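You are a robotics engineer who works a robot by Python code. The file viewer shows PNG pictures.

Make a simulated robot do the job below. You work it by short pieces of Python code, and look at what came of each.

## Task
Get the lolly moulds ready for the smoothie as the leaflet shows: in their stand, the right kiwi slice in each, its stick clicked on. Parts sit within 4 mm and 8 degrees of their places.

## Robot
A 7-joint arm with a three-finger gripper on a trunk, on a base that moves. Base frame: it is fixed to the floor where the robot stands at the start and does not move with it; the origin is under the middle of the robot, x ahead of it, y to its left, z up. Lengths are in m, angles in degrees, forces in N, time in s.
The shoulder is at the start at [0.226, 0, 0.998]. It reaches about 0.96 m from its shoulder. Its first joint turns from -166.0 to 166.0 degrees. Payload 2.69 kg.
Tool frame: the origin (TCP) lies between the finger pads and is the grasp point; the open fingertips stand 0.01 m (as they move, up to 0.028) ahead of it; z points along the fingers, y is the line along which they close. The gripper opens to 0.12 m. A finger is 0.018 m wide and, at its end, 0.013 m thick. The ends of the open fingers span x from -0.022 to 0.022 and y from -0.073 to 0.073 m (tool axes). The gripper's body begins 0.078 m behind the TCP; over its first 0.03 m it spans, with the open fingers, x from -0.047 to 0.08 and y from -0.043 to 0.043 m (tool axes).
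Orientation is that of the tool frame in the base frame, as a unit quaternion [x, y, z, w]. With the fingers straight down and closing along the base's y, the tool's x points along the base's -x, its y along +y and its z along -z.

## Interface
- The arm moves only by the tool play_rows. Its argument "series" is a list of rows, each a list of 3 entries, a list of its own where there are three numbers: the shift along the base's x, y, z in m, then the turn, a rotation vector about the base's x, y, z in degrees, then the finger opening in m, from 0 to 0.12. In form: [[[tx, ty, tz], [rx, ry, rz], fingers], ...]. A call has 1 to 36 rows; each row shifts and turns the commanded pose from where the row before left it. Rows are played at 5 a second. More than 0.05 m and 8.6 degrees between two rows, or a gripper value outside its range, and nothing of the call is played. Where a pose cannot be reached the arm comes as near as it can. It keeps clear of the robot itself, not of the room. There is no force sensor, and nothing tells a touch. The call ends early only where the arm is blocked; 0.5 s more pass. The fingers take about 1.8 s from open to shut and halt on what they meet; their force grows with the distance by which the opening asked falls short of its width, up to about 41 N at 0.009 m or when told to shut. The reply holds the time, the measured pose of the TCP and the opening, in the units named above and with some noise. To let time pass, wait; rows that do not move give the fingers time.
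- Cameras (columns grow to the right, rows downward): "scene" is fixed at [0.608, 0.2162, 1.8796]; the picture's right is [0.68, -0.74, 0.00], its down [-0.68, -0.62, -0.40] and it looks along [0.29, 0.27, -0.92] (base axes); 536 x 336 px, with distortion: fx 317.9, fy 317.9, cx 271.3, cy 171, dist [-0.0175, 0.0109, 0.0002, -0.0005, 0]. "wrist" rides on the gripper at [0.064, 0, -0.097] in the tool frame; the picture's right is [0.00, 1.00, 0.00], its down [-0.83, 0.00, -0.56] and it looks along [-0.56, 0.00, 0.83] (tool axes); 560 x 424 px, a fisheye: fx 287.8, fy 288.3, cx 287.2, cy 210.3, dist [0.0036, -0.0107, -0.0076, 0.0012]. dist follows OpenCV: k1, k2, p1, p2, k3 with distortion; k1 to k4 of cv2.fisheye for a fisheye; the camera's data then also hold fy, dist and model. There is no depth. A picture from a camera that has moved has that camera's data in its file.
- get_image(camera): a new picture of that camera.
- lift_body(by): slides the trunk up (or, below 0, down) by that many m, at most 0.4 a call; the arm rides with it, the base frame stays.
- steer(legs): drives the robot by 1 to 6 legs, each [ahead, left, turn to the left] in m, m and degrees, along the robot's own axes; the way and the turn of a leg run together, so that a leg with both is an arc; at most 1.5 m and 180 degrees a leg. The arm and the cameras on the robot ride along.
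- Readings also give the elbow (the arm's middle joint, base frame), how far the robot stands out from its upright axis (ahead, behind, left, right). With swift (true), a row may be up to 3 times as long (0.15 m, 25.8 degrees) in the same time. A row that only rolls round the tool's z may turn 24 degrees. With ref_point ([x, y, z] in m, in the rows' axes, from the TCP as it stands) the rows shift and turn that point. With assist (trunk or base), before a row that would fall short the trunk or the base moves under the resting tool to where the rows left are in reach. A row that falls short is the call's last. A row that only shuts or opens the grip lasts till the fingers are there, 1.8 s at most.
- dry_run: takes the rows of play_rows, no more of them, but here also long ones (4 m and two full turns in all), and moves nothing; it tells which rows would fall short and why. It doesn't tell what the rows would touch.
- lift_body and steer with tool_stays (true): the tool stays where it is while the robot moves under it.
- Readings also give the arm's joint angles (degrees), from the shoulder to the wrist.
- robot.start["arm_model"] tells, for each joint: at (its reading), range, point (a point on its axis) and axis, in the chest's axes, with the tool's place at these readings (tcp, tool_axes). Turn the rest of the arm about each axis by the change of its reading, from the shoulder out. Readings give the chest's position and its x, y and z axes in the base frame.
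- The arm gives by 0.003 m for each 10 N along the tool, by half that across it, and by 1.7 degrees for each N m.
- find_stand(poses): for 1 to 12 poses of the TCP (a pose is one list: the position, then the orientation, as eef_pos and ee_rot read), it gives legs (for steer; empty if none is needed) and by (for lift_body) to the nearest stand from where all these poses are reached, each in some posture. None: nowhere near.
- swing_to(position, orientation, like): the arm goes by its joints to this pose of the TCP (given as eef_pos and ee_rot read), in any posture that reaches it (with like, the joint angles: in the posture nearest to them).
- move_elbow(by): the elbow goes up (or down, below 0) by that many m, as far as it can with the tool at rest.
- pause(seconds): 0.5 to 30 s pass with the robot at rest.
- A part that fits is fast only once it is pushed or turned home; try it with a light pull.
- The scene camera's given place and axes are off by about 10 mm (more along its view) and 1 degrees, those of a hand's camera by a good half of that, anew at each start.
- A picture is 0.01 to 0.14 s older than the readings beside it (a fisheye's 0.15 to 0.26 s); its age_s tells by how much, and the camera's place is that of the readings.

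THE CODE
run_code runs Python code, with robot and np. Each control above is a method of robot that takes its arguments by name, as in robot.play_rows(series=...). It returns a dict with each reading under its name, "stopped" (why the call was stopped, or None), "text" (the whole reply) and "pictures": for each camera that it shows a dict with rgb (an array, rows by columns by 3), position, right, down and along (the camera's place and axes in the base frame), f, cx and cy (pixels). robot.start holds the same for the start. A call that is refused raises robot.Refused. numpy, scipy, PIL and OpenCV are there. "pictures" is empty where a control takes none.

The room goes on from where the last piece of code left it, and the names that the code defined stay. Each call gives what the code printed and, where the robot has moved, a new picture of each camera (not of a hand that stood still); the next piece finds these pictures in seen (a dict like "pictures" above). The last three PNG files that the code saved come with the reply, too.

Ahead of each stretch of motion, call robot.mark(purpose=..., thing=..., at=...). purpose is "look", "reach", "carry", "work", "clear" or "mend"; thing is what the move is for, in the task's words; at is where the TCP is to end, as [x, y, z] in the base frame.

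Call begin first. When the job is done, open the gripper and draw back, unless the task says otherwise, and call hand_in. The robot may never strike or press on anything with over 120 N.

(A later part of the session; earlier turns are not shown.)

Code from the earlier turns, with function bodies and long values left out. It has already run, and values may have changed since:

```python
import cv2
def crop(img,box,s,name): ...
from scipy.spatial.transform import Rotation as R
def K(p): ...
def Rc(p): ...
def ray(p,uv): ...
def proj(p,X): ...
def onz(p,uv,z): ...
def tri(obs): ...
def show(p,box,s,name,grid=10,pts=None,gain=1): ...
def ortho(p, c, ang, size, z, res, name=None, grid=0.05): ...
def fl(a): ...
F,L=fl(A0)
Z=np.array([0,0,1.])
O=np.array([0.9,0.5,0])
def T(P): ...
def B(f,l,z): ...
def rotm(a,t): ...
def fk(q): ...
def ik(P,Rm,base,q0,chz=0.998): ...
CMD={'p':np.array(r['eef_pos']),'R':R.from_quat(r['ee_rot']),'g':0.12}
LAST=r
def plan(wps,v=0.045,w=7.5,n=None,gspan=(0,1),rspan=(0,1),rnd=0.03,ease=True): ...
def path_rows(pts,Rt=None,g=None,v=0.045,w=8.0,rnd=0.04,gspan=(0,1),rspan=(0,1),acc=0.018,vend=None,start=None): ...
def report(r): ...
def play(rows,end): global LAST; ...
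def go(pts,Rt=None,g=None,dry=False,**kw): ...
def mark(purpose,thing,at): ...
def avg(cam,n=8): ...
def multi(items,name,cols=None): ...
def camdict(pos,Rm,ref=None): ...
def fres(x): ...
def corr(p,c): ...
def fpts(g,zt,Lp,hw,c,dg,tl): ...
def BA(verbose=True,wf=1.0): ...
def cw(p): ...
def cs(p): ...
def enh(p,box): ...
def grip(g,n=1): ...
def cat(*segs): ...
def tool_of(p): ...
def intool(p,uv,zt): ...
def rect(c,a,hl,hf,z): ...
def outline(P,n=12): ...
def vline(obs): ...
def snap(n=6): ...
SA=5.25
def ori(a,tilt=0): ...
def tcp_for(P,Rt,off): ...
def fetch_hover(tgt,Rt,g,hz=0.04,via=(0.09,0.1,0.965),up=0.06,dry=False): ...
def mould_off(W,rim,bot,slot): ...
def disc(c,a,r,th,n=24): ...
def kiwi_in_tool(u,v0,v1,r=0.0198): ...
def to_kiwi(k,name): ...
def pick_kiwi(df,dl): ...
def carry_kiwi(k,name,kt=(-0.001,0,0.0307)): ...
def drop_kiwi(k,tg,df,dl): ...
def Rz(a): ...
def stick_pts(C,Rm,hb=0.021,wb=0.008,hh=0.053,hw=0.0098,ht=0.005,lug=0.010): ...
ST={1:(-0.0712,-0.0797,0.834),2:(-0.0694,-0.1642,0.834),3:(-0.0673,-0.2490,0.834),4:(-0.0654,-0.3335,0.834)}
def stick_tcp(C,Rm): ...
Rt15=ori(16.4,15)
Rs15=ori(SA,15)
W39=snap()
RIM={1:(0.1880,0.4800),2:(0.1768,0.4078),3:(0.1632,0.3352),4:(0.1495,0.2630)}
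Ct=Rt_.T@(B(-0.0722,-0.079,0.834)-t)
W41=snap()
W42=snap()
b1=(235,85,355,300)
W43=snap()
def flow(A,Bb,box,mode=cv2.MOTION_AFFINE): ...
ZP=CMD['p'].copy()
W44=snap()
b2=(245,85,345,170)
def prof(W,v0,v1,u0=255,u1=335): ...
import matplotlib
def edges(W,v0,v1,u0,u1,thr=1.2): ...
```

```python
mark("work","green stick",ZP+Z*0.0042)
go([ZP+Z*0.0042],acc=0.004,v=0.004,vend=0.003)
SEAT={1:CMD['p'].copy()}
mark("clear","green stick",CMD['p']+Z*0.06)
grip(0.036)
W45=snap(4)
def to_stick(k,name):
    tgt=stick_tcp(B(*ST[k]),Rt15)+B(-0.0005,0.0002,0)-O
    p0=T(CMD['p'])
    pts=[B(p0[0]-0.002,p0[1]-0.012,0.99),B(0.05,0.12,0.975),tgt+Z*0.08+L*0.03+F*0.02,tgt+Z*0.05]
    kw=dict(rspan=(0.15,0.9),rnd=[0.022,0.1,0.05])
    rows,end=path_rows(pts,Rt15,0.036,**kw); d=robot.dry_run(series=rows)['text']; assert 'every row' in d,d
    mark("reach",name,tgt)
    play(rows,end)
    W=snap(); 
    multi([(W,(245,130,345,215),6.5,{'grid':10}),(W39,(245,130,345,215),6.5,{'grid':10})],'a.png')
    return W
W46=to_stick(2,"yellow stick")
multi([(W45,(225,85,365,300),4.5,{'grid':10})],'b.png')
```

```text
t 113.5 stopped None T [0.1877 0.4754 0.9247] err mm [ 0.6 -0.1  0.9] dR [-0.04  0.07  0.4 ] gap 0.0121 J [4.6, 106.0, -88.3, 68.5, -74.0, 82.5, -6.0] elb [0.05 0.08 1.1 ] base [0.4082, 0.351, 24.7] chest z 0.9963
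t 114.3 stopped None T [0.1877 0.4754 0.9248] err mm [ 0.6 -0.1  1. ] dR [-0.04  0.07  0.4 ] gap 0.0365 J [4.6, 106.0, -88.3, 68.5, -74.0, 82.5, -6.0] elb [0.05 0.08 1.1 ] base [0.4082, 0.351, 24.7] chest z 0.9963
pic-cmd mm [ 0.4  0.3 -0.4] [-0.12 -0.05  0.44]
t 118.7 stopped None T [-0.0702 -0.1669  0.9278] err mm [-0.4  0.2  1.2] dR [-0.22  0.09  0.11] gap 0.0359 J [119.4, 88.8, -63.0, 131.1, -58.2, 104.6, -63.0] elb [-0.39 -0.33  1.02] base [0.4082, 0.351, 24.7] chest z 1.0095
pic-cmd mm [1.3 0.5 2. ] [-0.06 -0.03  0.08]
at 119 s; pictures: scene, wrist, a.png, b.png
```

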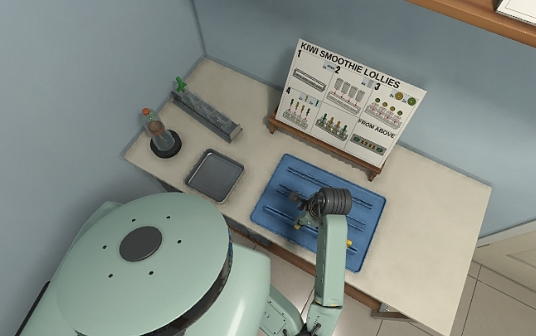

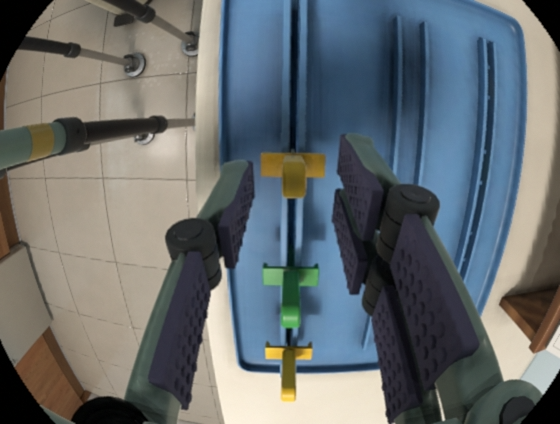

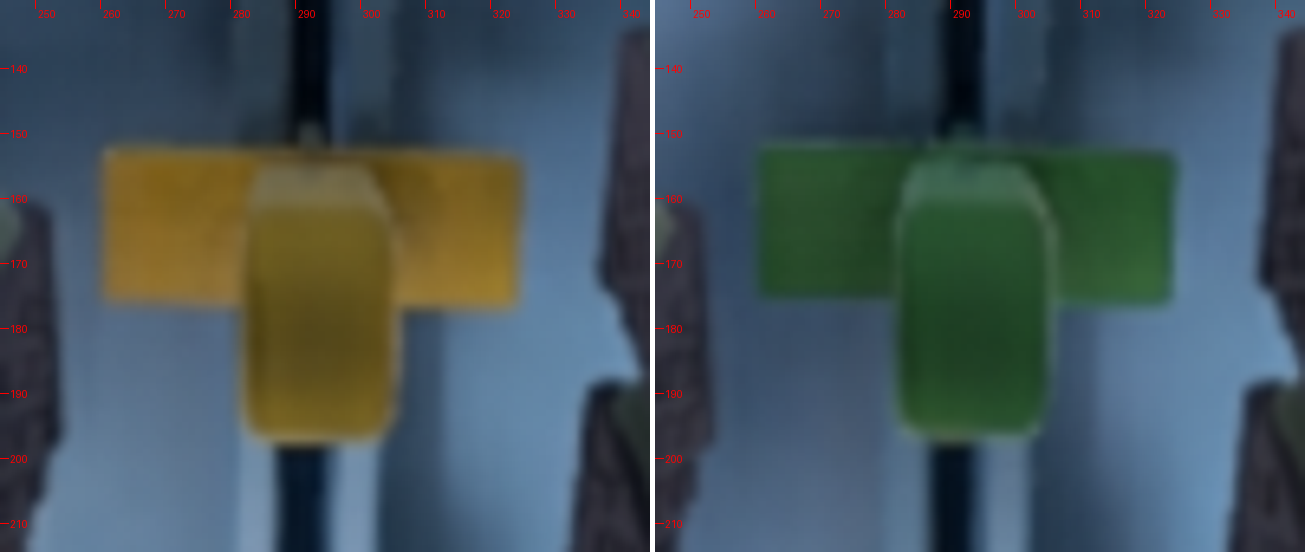

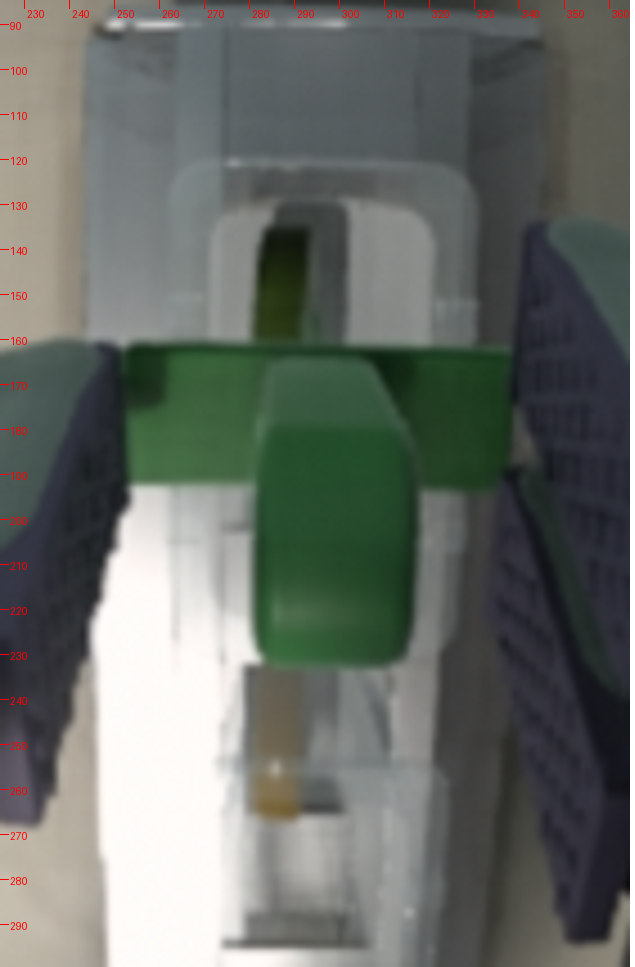

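```python
def pick_stick(df,dl):
    tgt=CMD['p']+B(df,dl,-0.05)-O
    play(*cat(([tgt],dict(g=0.026,acc=0.012,vend=0.008)),('g',0.003)))
    W=snap(4); assert 0.0105<LAST['finger_gap']<0.0135
    return W
def carry_stick(k,name,via=(0.065,0.13,0.99)):
    tg=tcp_for(B(*RIM[k],0.881),Rs15,Ct); p0=CMD['p']
    pts=[p0+Z*0.085,B(*via),tg+Z*0.068,tg+Z*0.020]
    rows,end=path_rows(pts,Rs15,rspan=(0.15,0.85),acc=0.012,vend=0.008,rnd=[0.025,0.1,0.02]); d=robot.dry_run(series=rows)['text']; assert 'every row' in d,d
    mark("carry",name,tg); play(rows,end)
    W=snap(); b1=(240,100,345,245)
    multi([(enh(W,b1),b1,6.3,{'grid':10}),(enh(W41,b1),b1,6.3,{'grid':10})],'a.png')
    print('rim',edges(W,128,132,255,338)); print('mouth',edges(W,140,150,255,308))
    return W,tg
W47=pick_stick(0.0,-0.0002)
W48,tg=carry_stick(2,"yellow stick")
```

```text
t 120.8 stopped None T [-0.0714 -0.1679  0.8766] err mm [-1.6 -0.6  0. ] dR [-0.08  0.12  0.02] gap 0.012 J [119.8, 80.9, -67.6, 134.1, -66.3, 106.2, -62.8] elb [-0.39 -0.33  0.96] base [0.4081, 0.351, 24.7] chest z 1.0046
pic-cmd mm [ 0.6  0.4 -0.5] [-0.16  0.07  0.08]
t 125.4 stopped None T [0.1754 0.4024 0.9458] err mm [-0.7 -1.2  2.2] dR [ 0.14 -0.05  0.14] gap 0.012 J [17.2, 106.4, -82.4, 82.6, -73.8, 84.3, -3.1] elb [0.05 0.01 1.1 ] base [0.4082, 0.351, 24.7] chest z 0.9988
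pic-cmd mm [ 0.5 -0.5  1.2] [ 0.06 -0.12  0.28]
rim [(256.3, -1.2), (265.8, 4.7), (269.7, -2.1), (274.4, -1.5), (276.8, 2.8), (279.5, -2.8), (283.6, -28.3), (287.2, -3.1), (292.8, 14.4), (300.0, 20.0), (304.7, 1.4), (309.8, -2.2), (314.0, -7.2), (323.5, -14.9), (332.0, 2.4)]
mouth [(256.4, -1.5), (265.8, 4.2), (269.7, -2.3), (273.5, 4.3), (275.4, -2.6), (281.5, -33.2), (291.7, 7.6), (295.4, 2.6), (297.8, -4.7), (300.5, 31.2), (304.7, 3.5)]
at 125 s; pictures: scene, wrist, a.png
```

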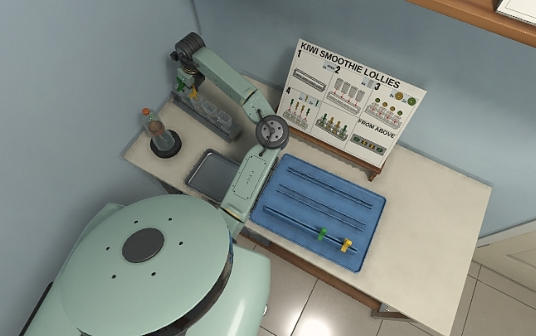

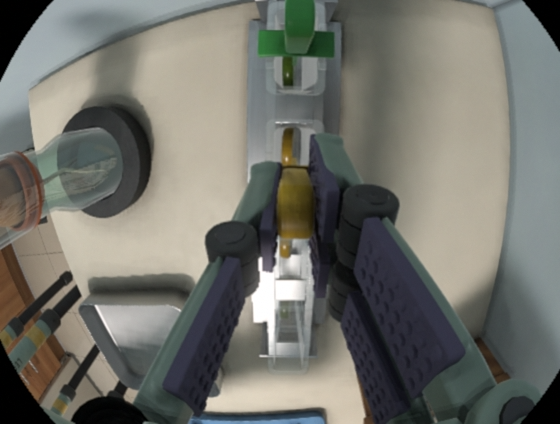

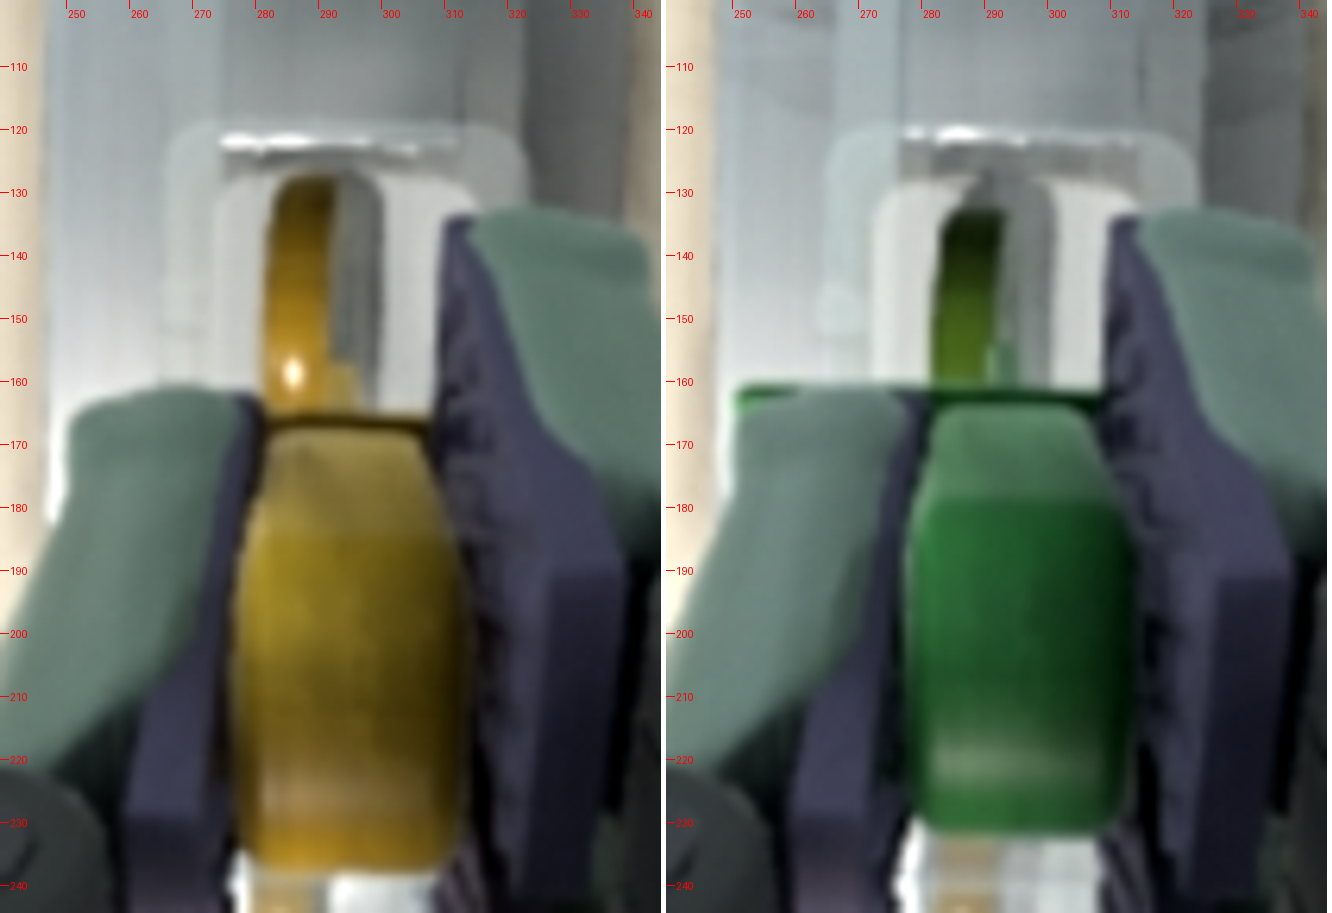

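```python
f5,l5=fl(SA)
tg2=tg+l5*0.0030
go([tg2+Z*0.010],acc=0.006,v=0.007,vend=0.004)
W49=snap(); b1=(240,100,345,245)
multi([(enh(W49,b1),b1,6.3,{'grid':10}),(enh(W42,b1),b1,6.3,{'grid':10})],'a.png')
def vedges(W,u0,u1,v0,v1,thr=1.5):
    pr=W['rgbf'][v0:v1,u0:u1].mean((1,2)); g=np.diff(pr); out=[]
    for i in range(1,len(g)-1):
        if abs(g[i])>thr and abs(g[i])>=abs(g[i-1]) and abs(g[i])>abs(g[i+1]):
            a,b,c=abs(g[i-1]),abs(g[i]),abs(g[i+1]); out.append((round(float(v0+i+.5+0.5*(a-c)/(a-2*b+c)),1),round(float(g[i]),1)))
    return out
for W in (W41,W42,W48,W49):
    print('rim',edges(W,128,132,255,338,3)); print('  top',vedges(W,314,320,108,135),'mouth',vedges(W,303,308,108,175,3))
```

```text
t 126.2 stopped None T [0.1751 0.4046 0.9351] err mm [-1.5 -2.   1.5] dR [-0.1  -0.14  0.13] gap 0.012 J [16.9, 105.6, -83.1, 82.8, -74.4, 83.6, -3.0] elb [0.06 0.01 1.1 ] base [0.4082, 0.351, 24.7] chest z 0.9988
pic-cmd mm [ 0.1 -0.3  0.9] [-0.06 -0.02  0.25]
rim [(264.8, 4.8), (274.2, 3.5), (276.5, -4.4), (281.3, -5.0), (286.7, -16.1), (291.8, 6.5), (296.4, 3.5), (300.8, 13.8), (312.7, -7.1), (324.3, -19.4)]
  top [(120.5, 9.7), (123.2, -1.7), (130.9, 2.5)] mouth [(120.2, 10.1), (122.7, -15.5), (128.3, 17.4), (161.7, -48.0), (164.8, 19.8)]
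rim [(261.3, 3.4), (274.6, -5.9), (280.3, -5.6), (286.9, -11.2), (297.5, 5.0), (300.5, 12.9), (313.9, -3.2), (328.2, -14.7)]
  top [(120.5, 14.2), (131.4, 6.5)] mouth [(120.2, 10.4), (123.0, -8.9), (129.2, 15.3), (161.7, -44.5), (164.8, 17.8)]
rim [(265.8, 4.7), (283.6, -28.3), (287.2, -3.1), (292.8, 14.4), (300.0, 20.0), (314.0, -7.2), (323.5, -14.9)]
  top [(119.4, 9.8), (130.4, 3.7)] mouth [(118.9, 9.4), (123.9, -12.3), (127.4, 14.9), (165.7, -40.9), (168.8, 21.0)]
rim [(263.5, 5.7), (273.6, -11.6), (280.1, -5.9), (284.5, -7.2), (287.7, -4.2), (293.7, 5.5), (297.8, 3.8), (300.2, 5.2), (307.1, 3.1), (326.1, -14.0)]
  top [(121.7, 10.6)] mouth [(121.4, 13.0), (126.2, -7.6), (130.5, 14.5), (165.7, -40.8), (168.8, 20.9)]
at 126 s; pictures: scene, wrist, a.png
```

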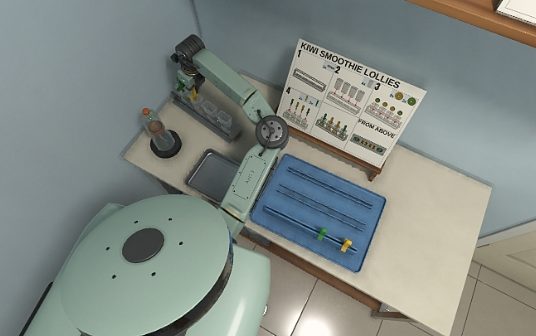

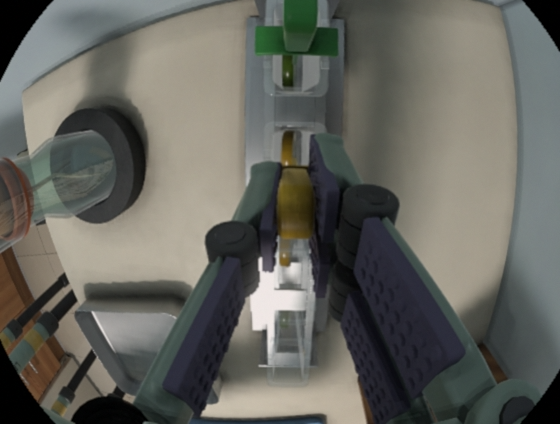

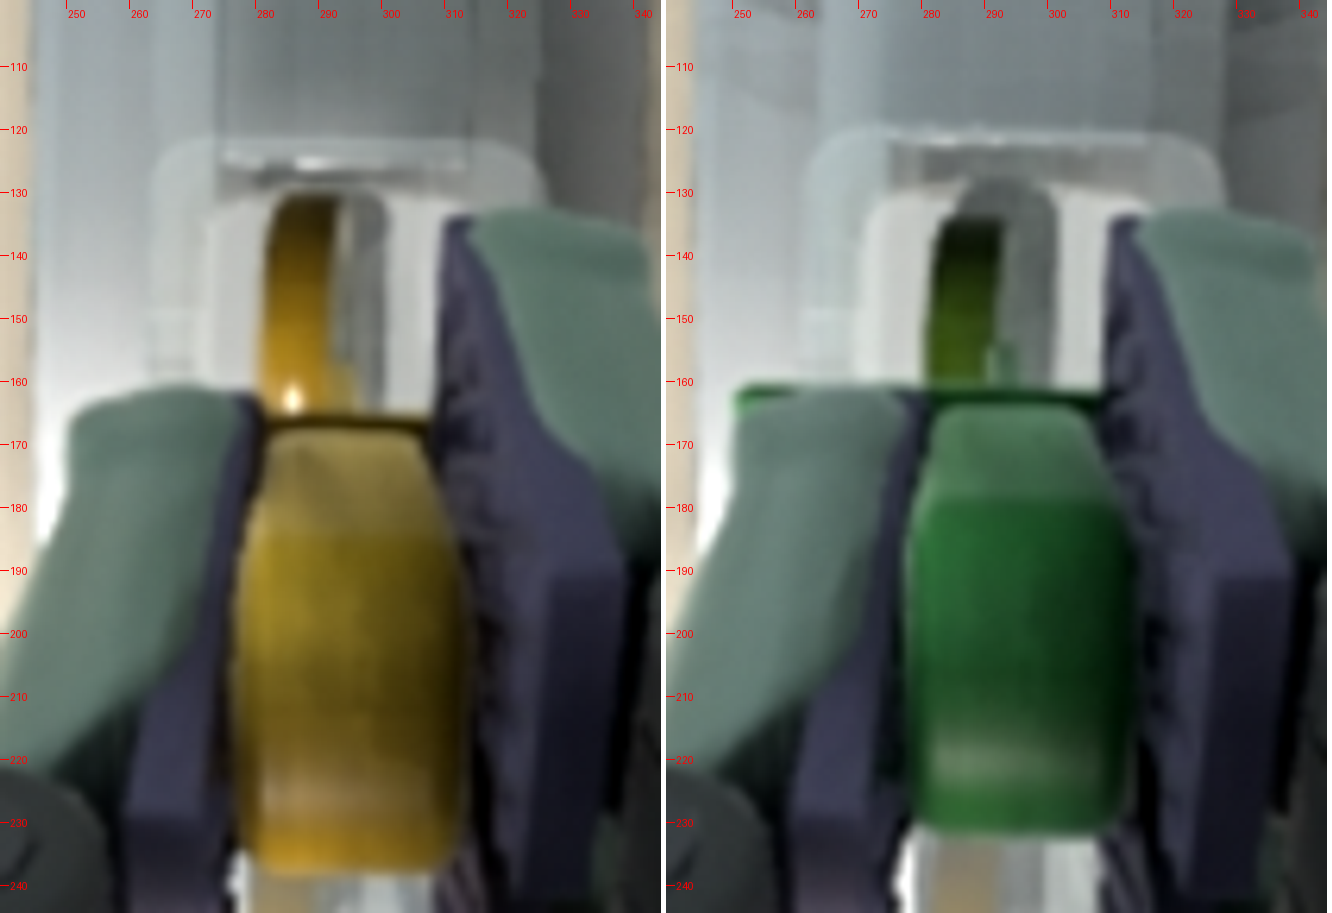

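```python
def press(tg,name):
    mark("work",name,tg)
    p0=CMD['p']; h=p0[2]-tg[2]
    d=tg-p0; lat=np.r_[d[:2],0]
    steps=[lat+Z*(-0.001)]
    rest=h-0.001+0.0042; n=int(np.ceil(rest/0.0032))
    steps+= [Z*(-rest/n)]*n
    rows=[[[float(x) for x in s],[0,0,0],CMD['g']] for s in steps]
    play(rows,{'p':p0+np.sum(steps,0)})
    W=snap(); print('rim',edges(W,128,132,255,338,3),'v',vedges(W,303,308,108,175,3))
    return W
tg3=tg2+l5*0.0013
W50=press(tg3,"yellow stick")
multi([(enh(W50,b1),b1,6.3,{'grid':10}),(enh(W43,b1),b1,6.3,{'grid':10})],'a.png')
```

```text
t 127.6 stopped None T [0.1751 0.407  0.9245] err mm [-1.7 -0.8  5.1] dR [ 0.05 -0.14  0.21] gap 0.012 J [16.9, 104.8, -83.9, 83.5, -75.3, 82.5, -2.7] elb [0.05 0.01 1.09] base [0.4081, 0.3509, 24.7] chest z 0.999
pic-cmd mm [ 0.1 -1.   4. ] [ 0.1  -0.18  0.2 ]
rim [(262.7, 3.4), (272.4, -8.9), (279.0, -4.3), (283.7, 3.2), (308.5, -3.2), (315.1, -3.0), (327.4, -14.7)] v [(124.7, 10.5), (128.8, 4.9), (130.3, -5.8), (133.7, 15.0), (165.7, -39.4), (168.7, 19.6)]
at 128 s; pictures: scene, wrist, a.png
```

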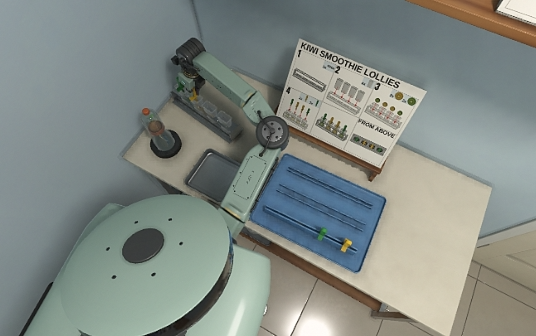

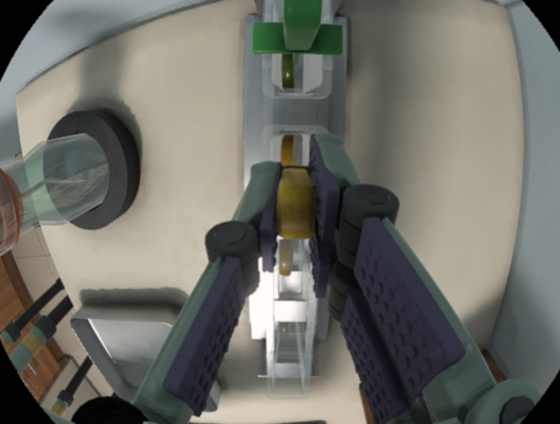

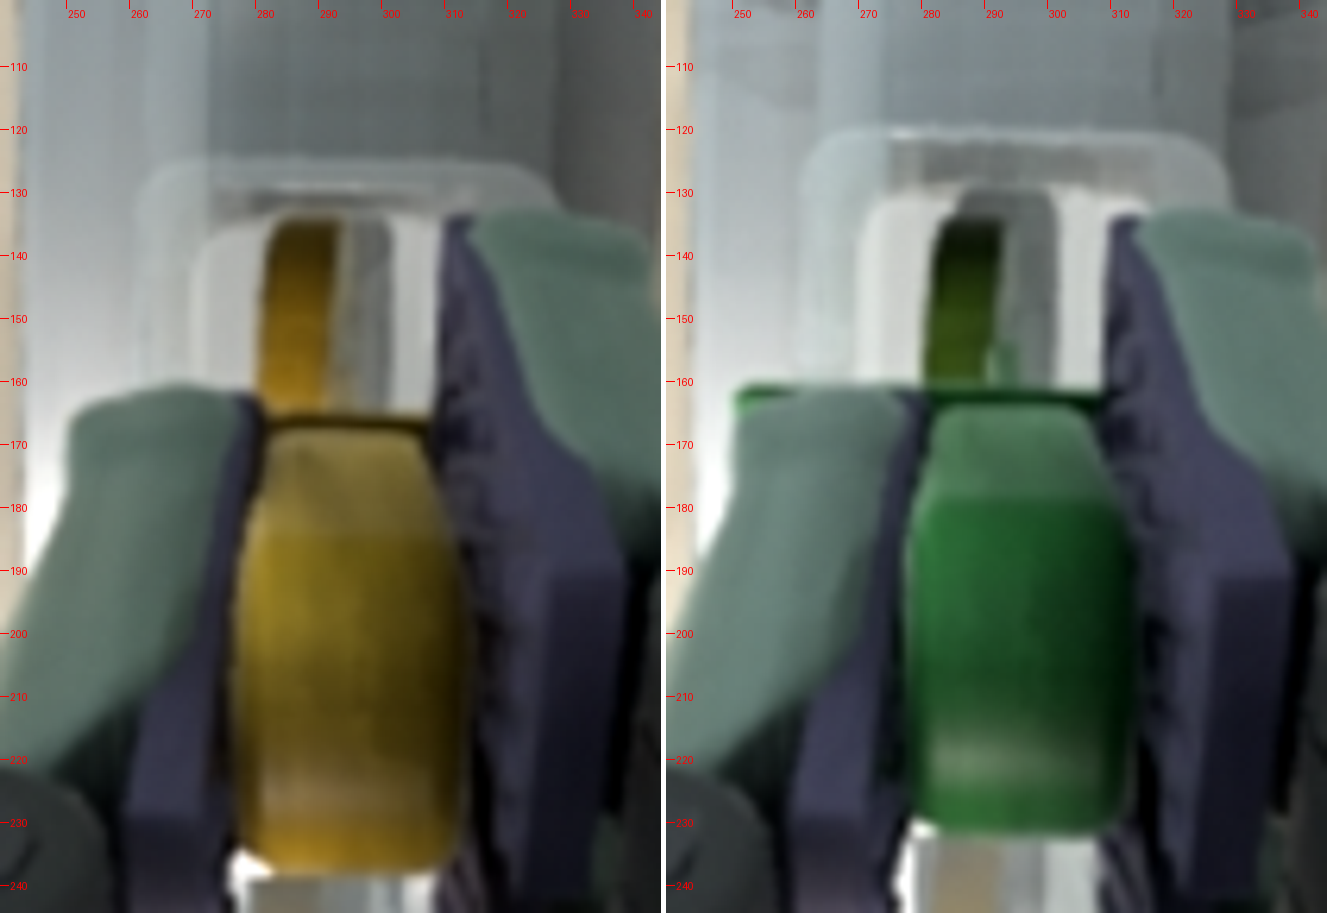

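```python
def pull(Wp):
    global ZP
    ZP=CMD['p'].copy()
    go([CMD['p']+Z*0.0105],acc=0.004,v=0.004,vend=0.004)
    W=snap()
    for X,n in ((Wp,'press'),(W,'pull')):
        print(n,'mouth',edges(X,140,150,255,308,2.5)); print('   stand',edges(X,104,114,235,355,2.5))
    b2=(240,95,345,175)
    multi([(enh(Wp,b2),b2,6.3,{'grid':10}),(enh(W,b2),b2,6.3,{'grid':10})],'a.png')
    return W
W51=pull(W50)
```

```text
t 128.5 stopped None T [0.1754 0.4081 0.9304] err mm [-1.4  0.2  0.5] dR [-0.11 -0.    0.31] gap 0.012 J [16.6, 105.4, -83.5, 82.8, -74.7, 83.2, -2.8] elb [0.06 0.01 1.1 ] base [0.4082, 0.351, 24.7] chest z 0.9987
pic-cmd mm [ 0.1  1.1 -0.1] [-0.08 -0.13  0.42]
press mouth [(260.6, 2.9), (269.8, 6.9), (272.6, -5.5), (281.3, -36.9), (292.7, 17.7), (295.4, -4.3), (297.6, 2.7), (302.0, 22.5)]
   stand [(237.4, -4.4), (242.3, -7.7), (246.5, -3.9), (262.6, 3.1), (272.5, -9.7), (315.4, -4.4), (327.7, -4.8), (345.3, 9.4), (350.3, 4.5)]
pull mouth [(260.7, 2.6), (269.8, 7.1), (273.5, -5.3), (281.3, -36.4), (292.6, 19.1), (301.7, 22.0)]
   stand [(237.9, -4.5), (242.6, -11.6), (246.9, -2.8), (263.7, 3.2), (273.5, -5.8), (315.4, -4.6), (326.6, -6.3), (344.5, 8.0), (349.5, 6.2)]
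at 129 s; pictures: scene, wrist, a.png
```

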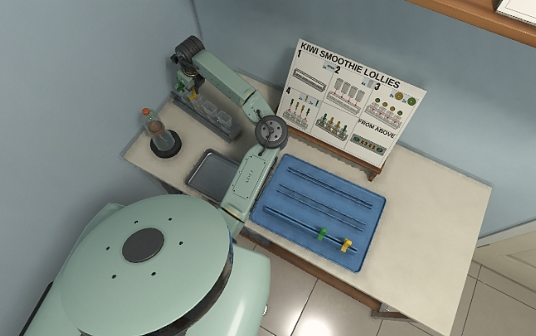

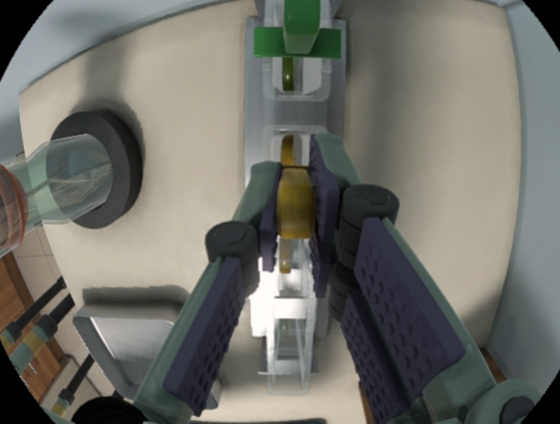

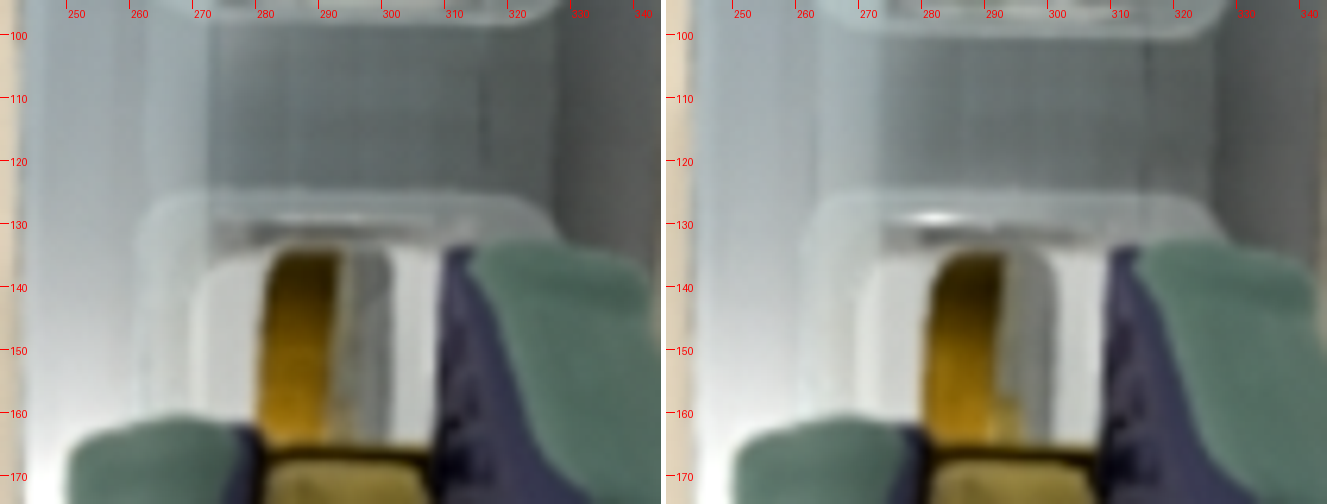

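```python
def setback(k,name):
    mark("work",name,ZP+Z*0.0042)
    go([ZP+Z*0.0042],acc=0.004,v=0.004,vend=0.003)
    SEAT[k]=CMD['p'].copy()
    mark("clear",name,CMD['p']+Z*0.06)
    grip(0.036)
    W=snap(4); multi([(W,(225,0,365,300),3.6,{'grid':10})],'b.png'); return W
W52=setback(2,"yellow stick")
W53=to_stick(4,"yellow stick")
```

```text
t 129.2 stopped None T [0.175  0.4087 0.9246] err mm [-1.9  0.9  1. ] dR [-0.02 -0.08  0.3 ] gap 0.012 J [16.7, 105.0, -83.8, 83.3, -75.1, 82.7, -2.7] elb [0.06 0.01 1.1 ] base [0.4082, 0.351, 24.7] chest z 0.9988
t 129.9 stopped None T [0.1761 0.4082 0.9242] err mm [-0.8  0.4  0.6] dR [-0.02 -0.08  0.3 ] gap 0.0364 J [16.8, 104.9, -83.9, 83.4, -75.2, 82.6, -2.7] elb [0.06 0.01 1.09] base [0.4081, 0.351, 24.7] chest z 0.9988
pic-cmd mm [-0.8  1.3  0.5] [ 0.02 -0.14  0.2 ]
Traceback (most recent call last):
  File "code65", line 10, in <module>
    W53=to_stick(4,"yellow stick")
  File "code60", line 13, in to_stick
    rows,end=path_rows(pts,Rt15,0.036,**kw); d=robot.dry_run(series=rows)['text']; assert 'every row' in d,d
                                                                                          ^^^^^^^^^^^^^^^^
AssertionError: would fall short: row 21 (row 21: the arm would meet the robot's body; short by 0.003 m and 0.0 degrees; another posture of the arm reaches the last pose; with assist the robot looks for a place from which the rows are in reach)
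at 130 s; pictures: scene, wrist, b.png
```

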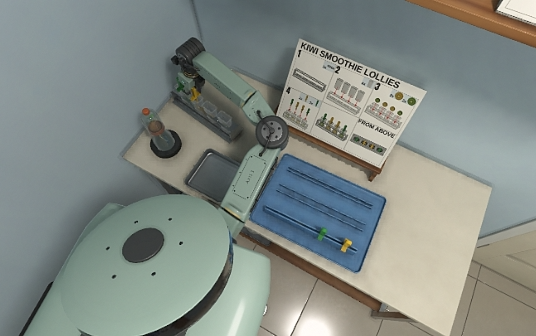

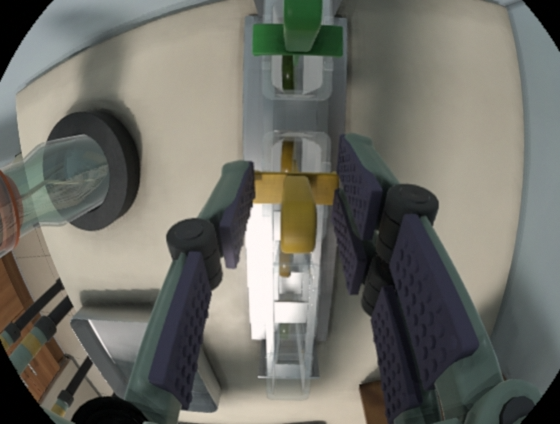

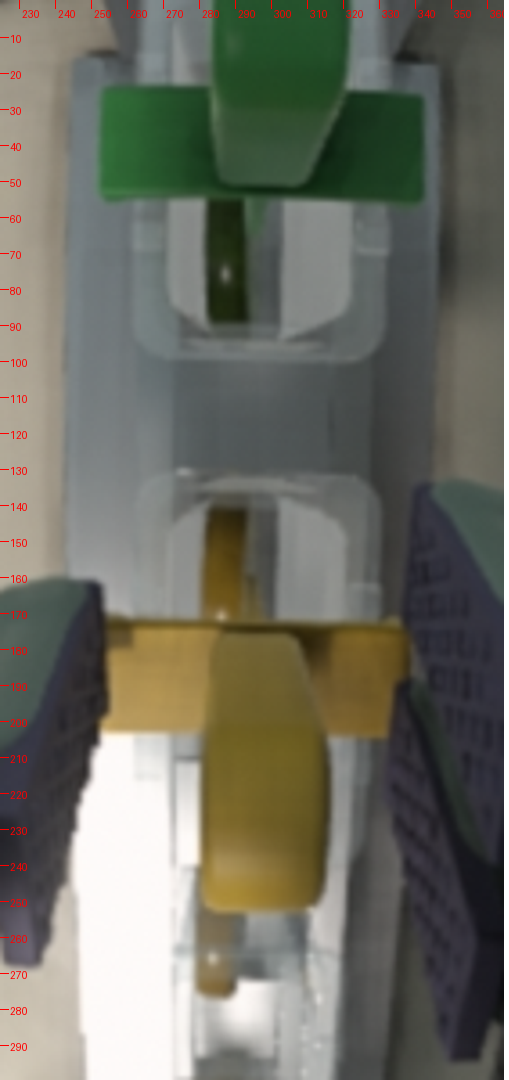

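```python
def test_stick(k,tilt,slot):
    Rm=ori(16.4,tilt); tgt=stick_tcp(B(*ST[k]),Rm)
    p0=T(CMD['p'])
    pts=[B(p0[0]-0.002,p0[1]-0.012,0.99),B(0.05,0.12,0.975),tgt+Z*0.08+L*0.03+F*0.02,tgt+Z*0.05]
    rows,end=cat((pts,dict(Rt=Rm,g=0.036,rspan=(0.15,0.9),rnd=[0.022,0.1,0.05])),([tgt],dict(acc=0.02)),([tgt+Z*0.085],dict(acc=0.03)))
    print(k,tilt,len(rows),robot.dry_run(series=rows)['text'])
for tl in (10,5,0,-10): test_stick(4,tl,3)
for tl in (15,0): test_stick(3,tl,4)
```

```text
4 10 27 would fall short: row 21, 22, 23, 24 (row 21: the arm would meet the robot's body; short by 0.006 m and 0.0 degrees; another posture of the arm reaches the last pose; with assist the robot looks for a place from which the rows are in reach)
4 5 27 would fall short: row 21, 22, 23, 24 (row 21: the arm would meet the robot's body; short by 0.009 m and 0.0 degrees; another posture of the arm reaches the last pose; with assist the robot looks for a place from which the rows are in reach)
4 0 27 would fall short: row 21, 22, 23, 24 (row 21: the arm would meet the robot's body; short by 0.013 m and 0.0 degrees; another posture of the arm reaches the last pose; with assist the robot looks for a place from which the rows are in reach)
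4 -10 27 would fall short: row 21, 23, 24, 27 (row 21: the arm would meet the robot's body; short by 0.017 m and 0.0 degrees; another posture of the arm reaches the last pose; with assist the robot looks for a place from which the rows are in reach)
3 15 25 would fall short: row 22 (row 22: the arm would meet the robot's body; short by 0.011 m and 0.0 degrees; another posture of the arm reaches the last pose; with assist the robot looks for a place from which the rows are in reach)
3 0 25 every row is in reach
at 130 s; pictures: scene, wrist
```

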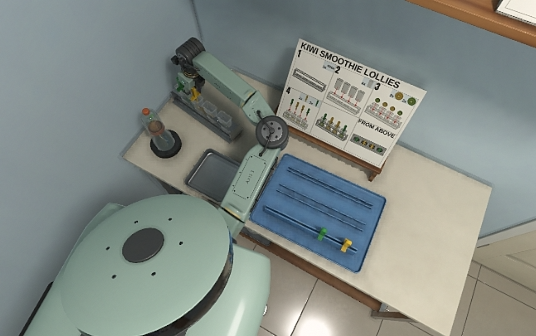

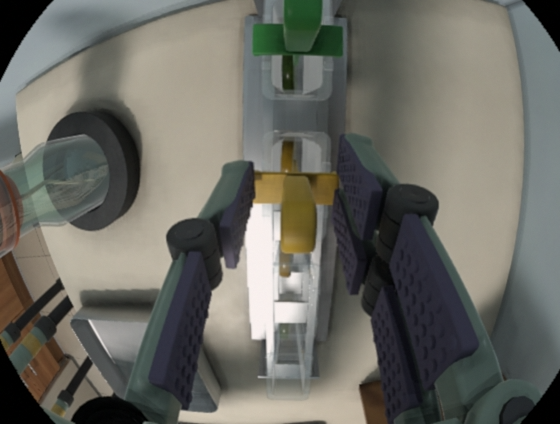

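```python
tgt=stick_tcp(B(*ST[4]),Rt15)
p0=T(CMD['p'])
mark("reach","yellow stick",tgt)
go([B(p0[0]-0.002,p0[1]-0.012,0.99),B(0.06,0.14,0.98)],ori(12,15),0.036,rspan=(0.25,1),rnd=[0.022])
b0=np.array(LAST['robot x, y, heading']); e0=np.array(LAST['eef_pos']); q0=R.from_quat(LAST['ee_rot'])
r=robot.steer(legs=[[0,0,-10.0]]); LAST=r; print(r['text'])
b1_=np.array(r['robot x, y, heading']); dR=R.from_euler('z',b1_[2]-b0[2],degrees=True)
CMD['p']=dR.apply(CMD['p']-np.r_[b0[:2],0])+np.r_[b1_[:2],0]; CMD['R']=dR*CMD['R']
report(r); W54=snap(3)
```

```text
t 132.5 stopped None T [0.0597 0.1392 0.9807] err mm [-0.3 -0.8  0.7] dR [-0.05 -0.05  0.19] gap 0.0364 J [61.6, 100.3, -60.7, 121.9, -61.9, 93.7, -10.1] elb [-0.05 -0.24  1.08] base [0.4081, 0.351, 24.7] chest z 0.9993
time_s: 133.7
eef_pos: [0.9668, 0.5578, 0.9794]
ee_rot: [0.687, 0.715, 0.089, -0.094]
finger_gap: 0.0364
joint angles: [61.6, 100.3, -60.7, 121.8, -61.9, 93.7, -10.1]
elbow: [0.8918, 0.1666, 1.0858]
trunk travel left (down, up): [-0.577, 0.037]
robot x, y, heading: [0.4077, 0.3465, 14.7]
stands out: [0.635, 0.306, 0.306, 0.362]
chest position: [0.5297, 0.3783, 1.0]
chest axes: [[0.968, 0.251, 0.0], [-0.251, 0.968, -0.0002], [0.0, 0.0002, 1.0]]
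t 133.7 stopped None T [0.0795 0.0385 0.9794] err mm [ 2.6  4.8 -0.6] dR [-0.13  0.1   0.3 ] gap 0.0364 J [61.6, 100.3, -60.7, 121.8, -61.9, 93.7, -10.1] elb [-0.09 -0.32  1.09] base [0.4077, 0.3465, 14.7] chest z 1.0
pic-cmd mm [3.1 4.1 0.5] [-0.12  0.09  0.31]
at 134 s; pictures: scene, wrist
```

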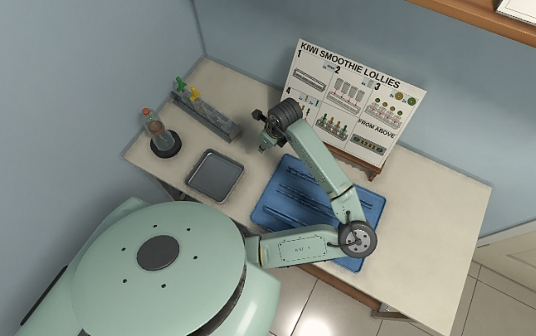

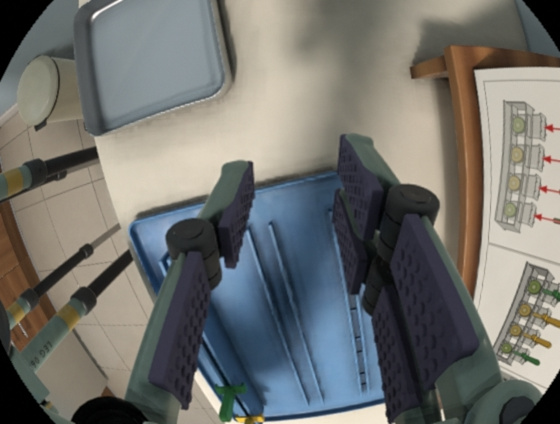

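```python
CMD['p']=CMD['p']+B(0.0028,0.0046,0)-O; CMD['R']=R.from_euler('z',0.1,degrees=True)*CMD['R']
W54=snap(4)
show(W54,(470,60,560,400),3.2,'b.png',grid=0)
tgt=stick_tcp(B(*ST[4]),Rt15)+B(-0.0005,0.0002,0)-O
pts=[tgt+Z*0.08+L*0.03+F*0.015,tgt+Z*0.05]
rows,end=path_rows(pts,Rt15,0.036,rspan=(0,0.9),rnd=[0.05])
r2,_=path_rows([tgt],start=end); r3,_=path_rows([tgt+Z*0.085],start=dict(end,p=tgt))
d=robot.dry_run(series=rows+r2+r3)['text']; print(d); assert 'every row' in d
play(rows,end)
W55=snap()
multi([(W55,(245,130,345,215),6.5,{'grid':10}),(W39,(245,130,345,215),6.5,{'grid':10})],'a.png')
```

```text
pic-cmd mm [ 0.3 -0.5  0.5] [-0.12  0.09  0.21]
every row is in reach
t 137.0 stopped None T [-0.067  -0.334   0.9273] err mm [-1.2  2.4  0.7] dR [-0.4   0.07  0.09] gap 0.0364 J [116.7, 103.3, -75.2, 112.0, -57.1, 99.1, -91.3] elb [-0.41 -0.35  1.09] base [0.4078, 0.3465, 14.7] chest z 1.0005
pic-cmd mm [ 0.3  2.2 -0.9] [-0.38  0.08  0.05]
at 137 s; pictures: scene, wrist, b.png, a.png
```

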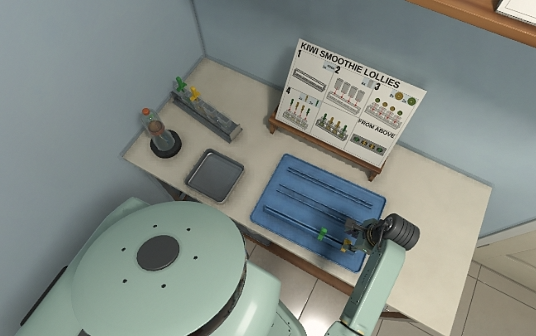

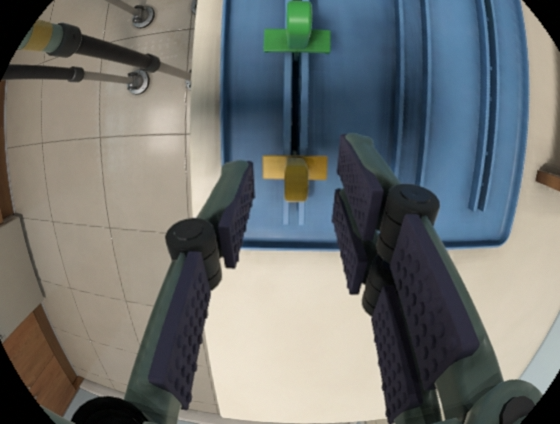

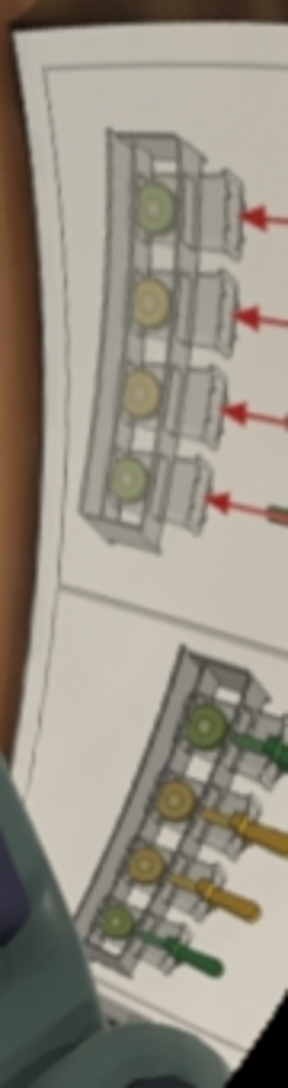

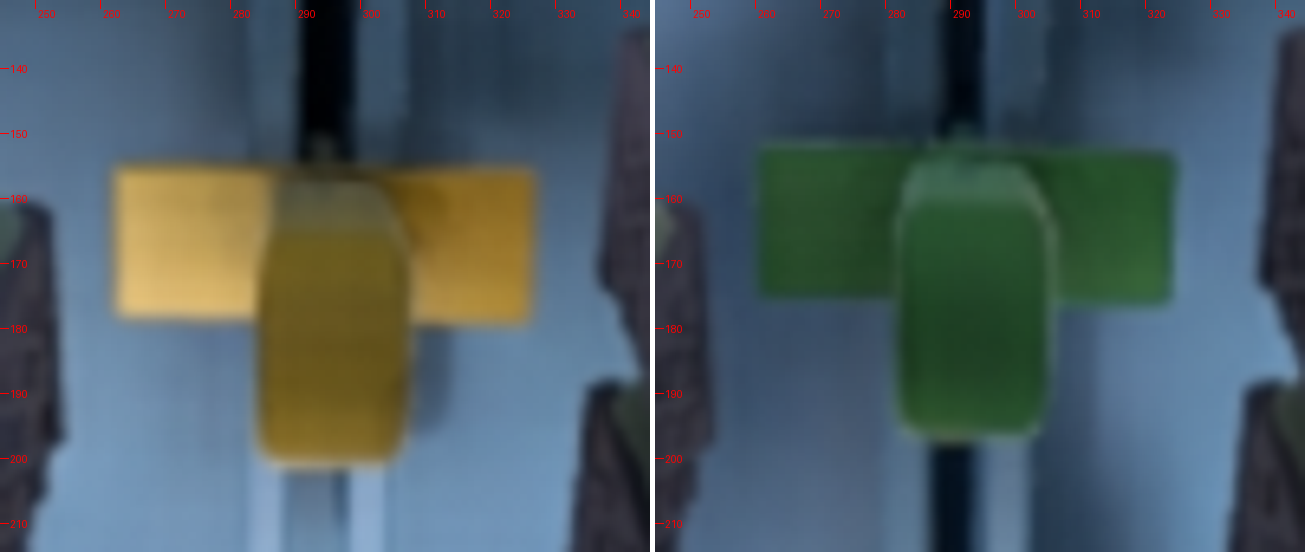

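```python
W56=pick_stick(0.001,-0.0022)
W57,tg=carry_stick(3,"yellow stick",via=(0.05,0.03,0.99))
print('v',vedges(W57,303,308,108,175,3),' ref: rim top 120.2, bar 161.7, u 264.8..324.3')
```

```text
t 139.1 stopped None T [-0.0652 -0.3375  0.877 ] err mm [-0.4  1.1  0.4] dR [-0.5   0.13  0.1 ] gap 0.0118 J [116.6, 99.5, -80.0, 114.1, -62.4, 95.9, -91.5] elb [-0.42 -0.35  1.07] base [0.4078, 0.3465, 14.7] chest z 1.0005
pic-cmd mm [0.9 2.  0.9] [-0.31  0.17  0.14]
t 144.2 stopped None T [0.1626 0.3313 0.9444] err mm [0.1 0.3 0.8] dR [0.05 0.01 0.31] gap 0.0118 J [13.4, 107.2, -81.6, 90.2, -72.0, 83.0, -1.6] elb [ 0.05 -0.07  1.11] base [0.4078, 0.3465, 14.7] chest z 1.0001
pic-cmd mm [1.5 1.1 0.8] [-0.02  0.08  0.34]
rim [(264.5, 4.2), (268.7, -2.7), (273.6, -9.5), (279.7, -3.8), (281.4, 4.3), (285.3, -15.8), (295.0, 3.7), (299.3, 15.1), (302.6, -1.3), (305.6, 2.5), (308.3, -2.4), (311.2, -2.8), (322.4, -25.2), (325.9, 2.1), (331.2, 2.5)]
mouth [(259.7, -1.6), (263.9, 1.5), (268.6, -4.3), (271.2, 6.5), (273.6, -8.6), (281.2, -29.6), (291.3, 7.5), (295.6, 3.3), (299.7, 25.8), (304.8, 4.8)]
v [(120.3, 12.2), (124.1, -4.0), (129.5, 12.2), (164.4, -43.9), (167.8, 18.1)]  ref: rim top 120.2, bar 161.7, u 264.8..324.3
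at 144 s; pictures: scene, wrist, a.png
```

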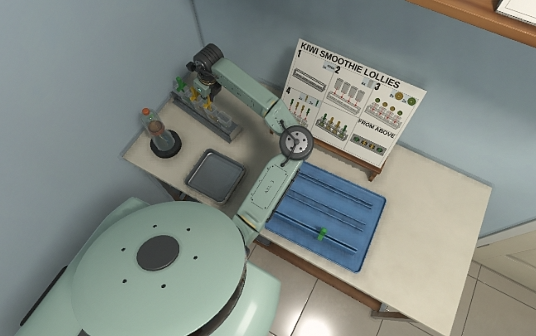

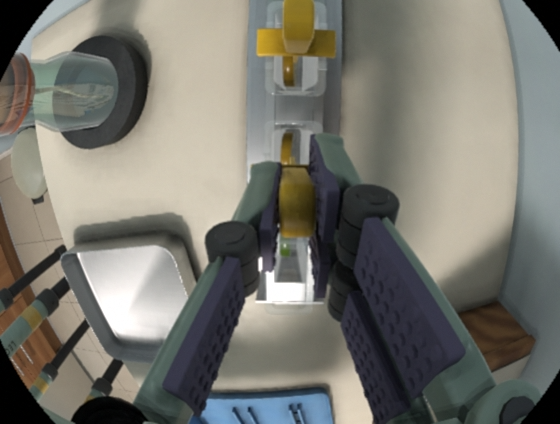

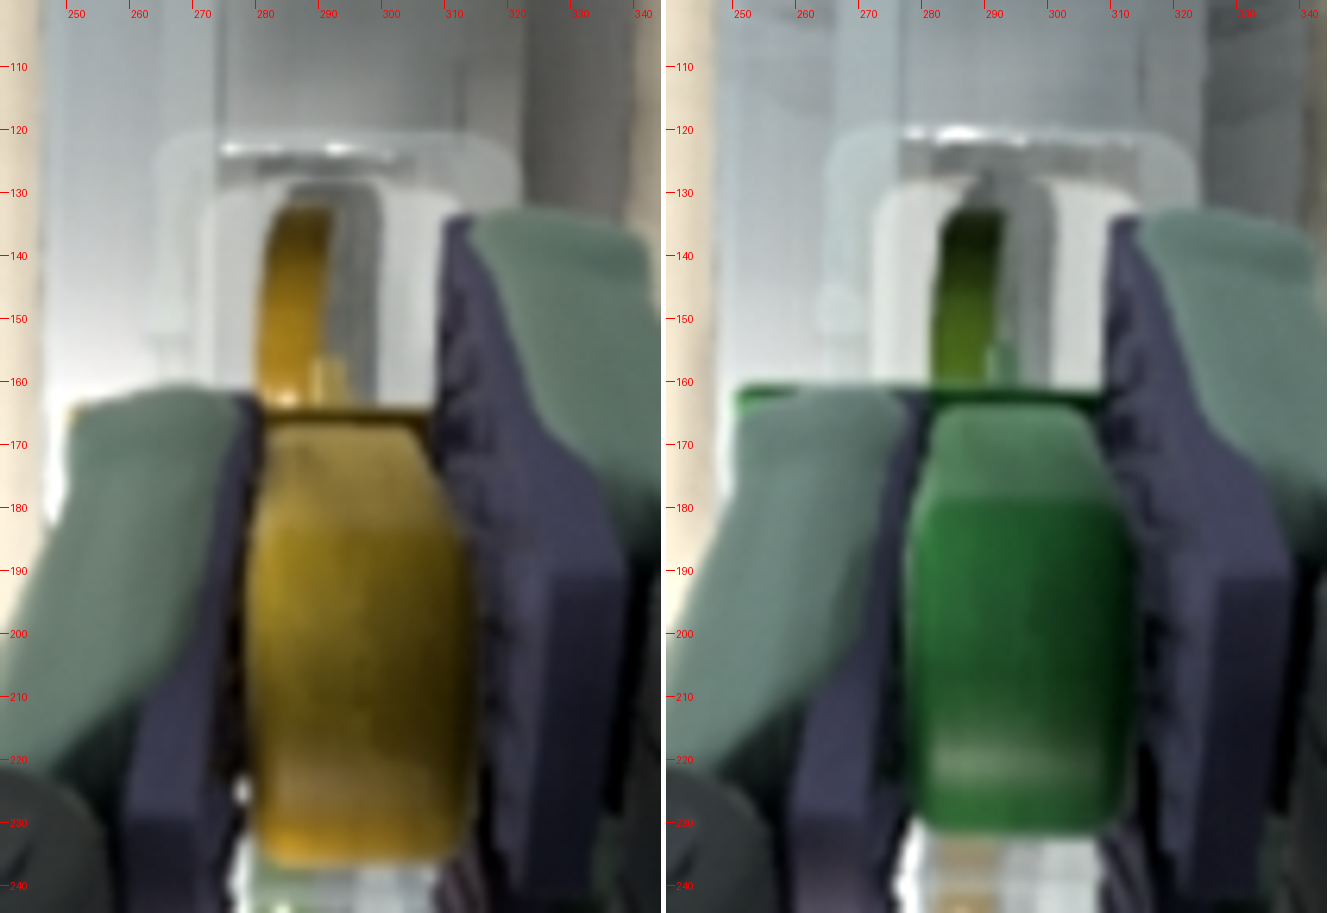

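```python
tg3=tg+l5*0.0014-f5*0.0004
W58=press(tg3,"yellow stick")
print(LAST['eef_pos'][2])
multi([(enh(W58,b1),b1,6.3,{'grid':10}),(enh(W50,b1),b1,6.3,{'grid':10})],'b.png')
if LAST['eef_pos'][2]<0.9262: W59=pull(W58)
```

```text
t 146.3 stopped None T [0.1613 0.3332 0.9243] err mm [-1.   0.7  4.9] dR [ 0.22 -0.15  0.29] gap 0.0118 J [13.5, 106.0, -83.1, 91.8, -73.7, 81.0, -0.8] elb [ 0.06 -0.07  1.1 ] base [0.4078, 0.3465, 14.7] chest z 1.0002
pic-cmd mm [1.6 0.5 3.9] [ 0.14 -0.19  0.26]
rim [(273.6, -8.4), (276.5, 3.7), (279.9, -7.0), (298.3, 3.1), (304.4, 3.9), (315.4, -5.3), (327.1, -15.3), (329.7, 3.6)] v [(123.6, 12.3), (127.5, 4.4), (132.7, 13.8), (164.4, -42.2), (167.8, 16.2), (171.2, 3.4)]
0.9243
t 147.2 stopped None T [0.1625 0.3322 0.9317] err mm [ 0.2 -0.3  1.8] dR [-0.2   0.09  0.24] gap 0.0118 J [13.3, 106.4, -82.7, 91.1, -72.9, 81.8, -1.2] elb [ 0.05 -0.07  1.11] base [0.4077, 0.3464, 14.7] chest z 1.0
pic-cmd mm [0.7 1.6 1.3] [-0.07  0.03  0.26]
press mouth [(260.4, 2.6), (265.8, -3.8), (269.7, 7.0), (273.4, -5.2), (280.7, -30.1), (291.8, 13.2), (295.7, 3.7), (300.6, 25.9)]
   stand [(237.4, -4.6), (242.5, -15.2), (247.1, -2.5), (273.6, -7.0), (315.4, -6.3), (327.1, -4.4), (344.7, 11.5), (349.8, 4.2)]
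pull mouth [(265.6, -2.9), (269.7, 5.1), (273.4, -5.8), (280.6, -34.0), (291.7, 15.4), (295.5, 5.9), (300.5, 21.8)]
   stand [(238.5, -7.0), (242.5, -4.6), (247.5, -3.5), (263.8, 2.7), (273.6, -12.0), (277.6, -2.6), (315.4, -6.3), (326.6, -7.1), (344.8, 12.5), (349.7, 4.8)]
at 147 s; pictures: scene, wrist, b.png, a.png
```

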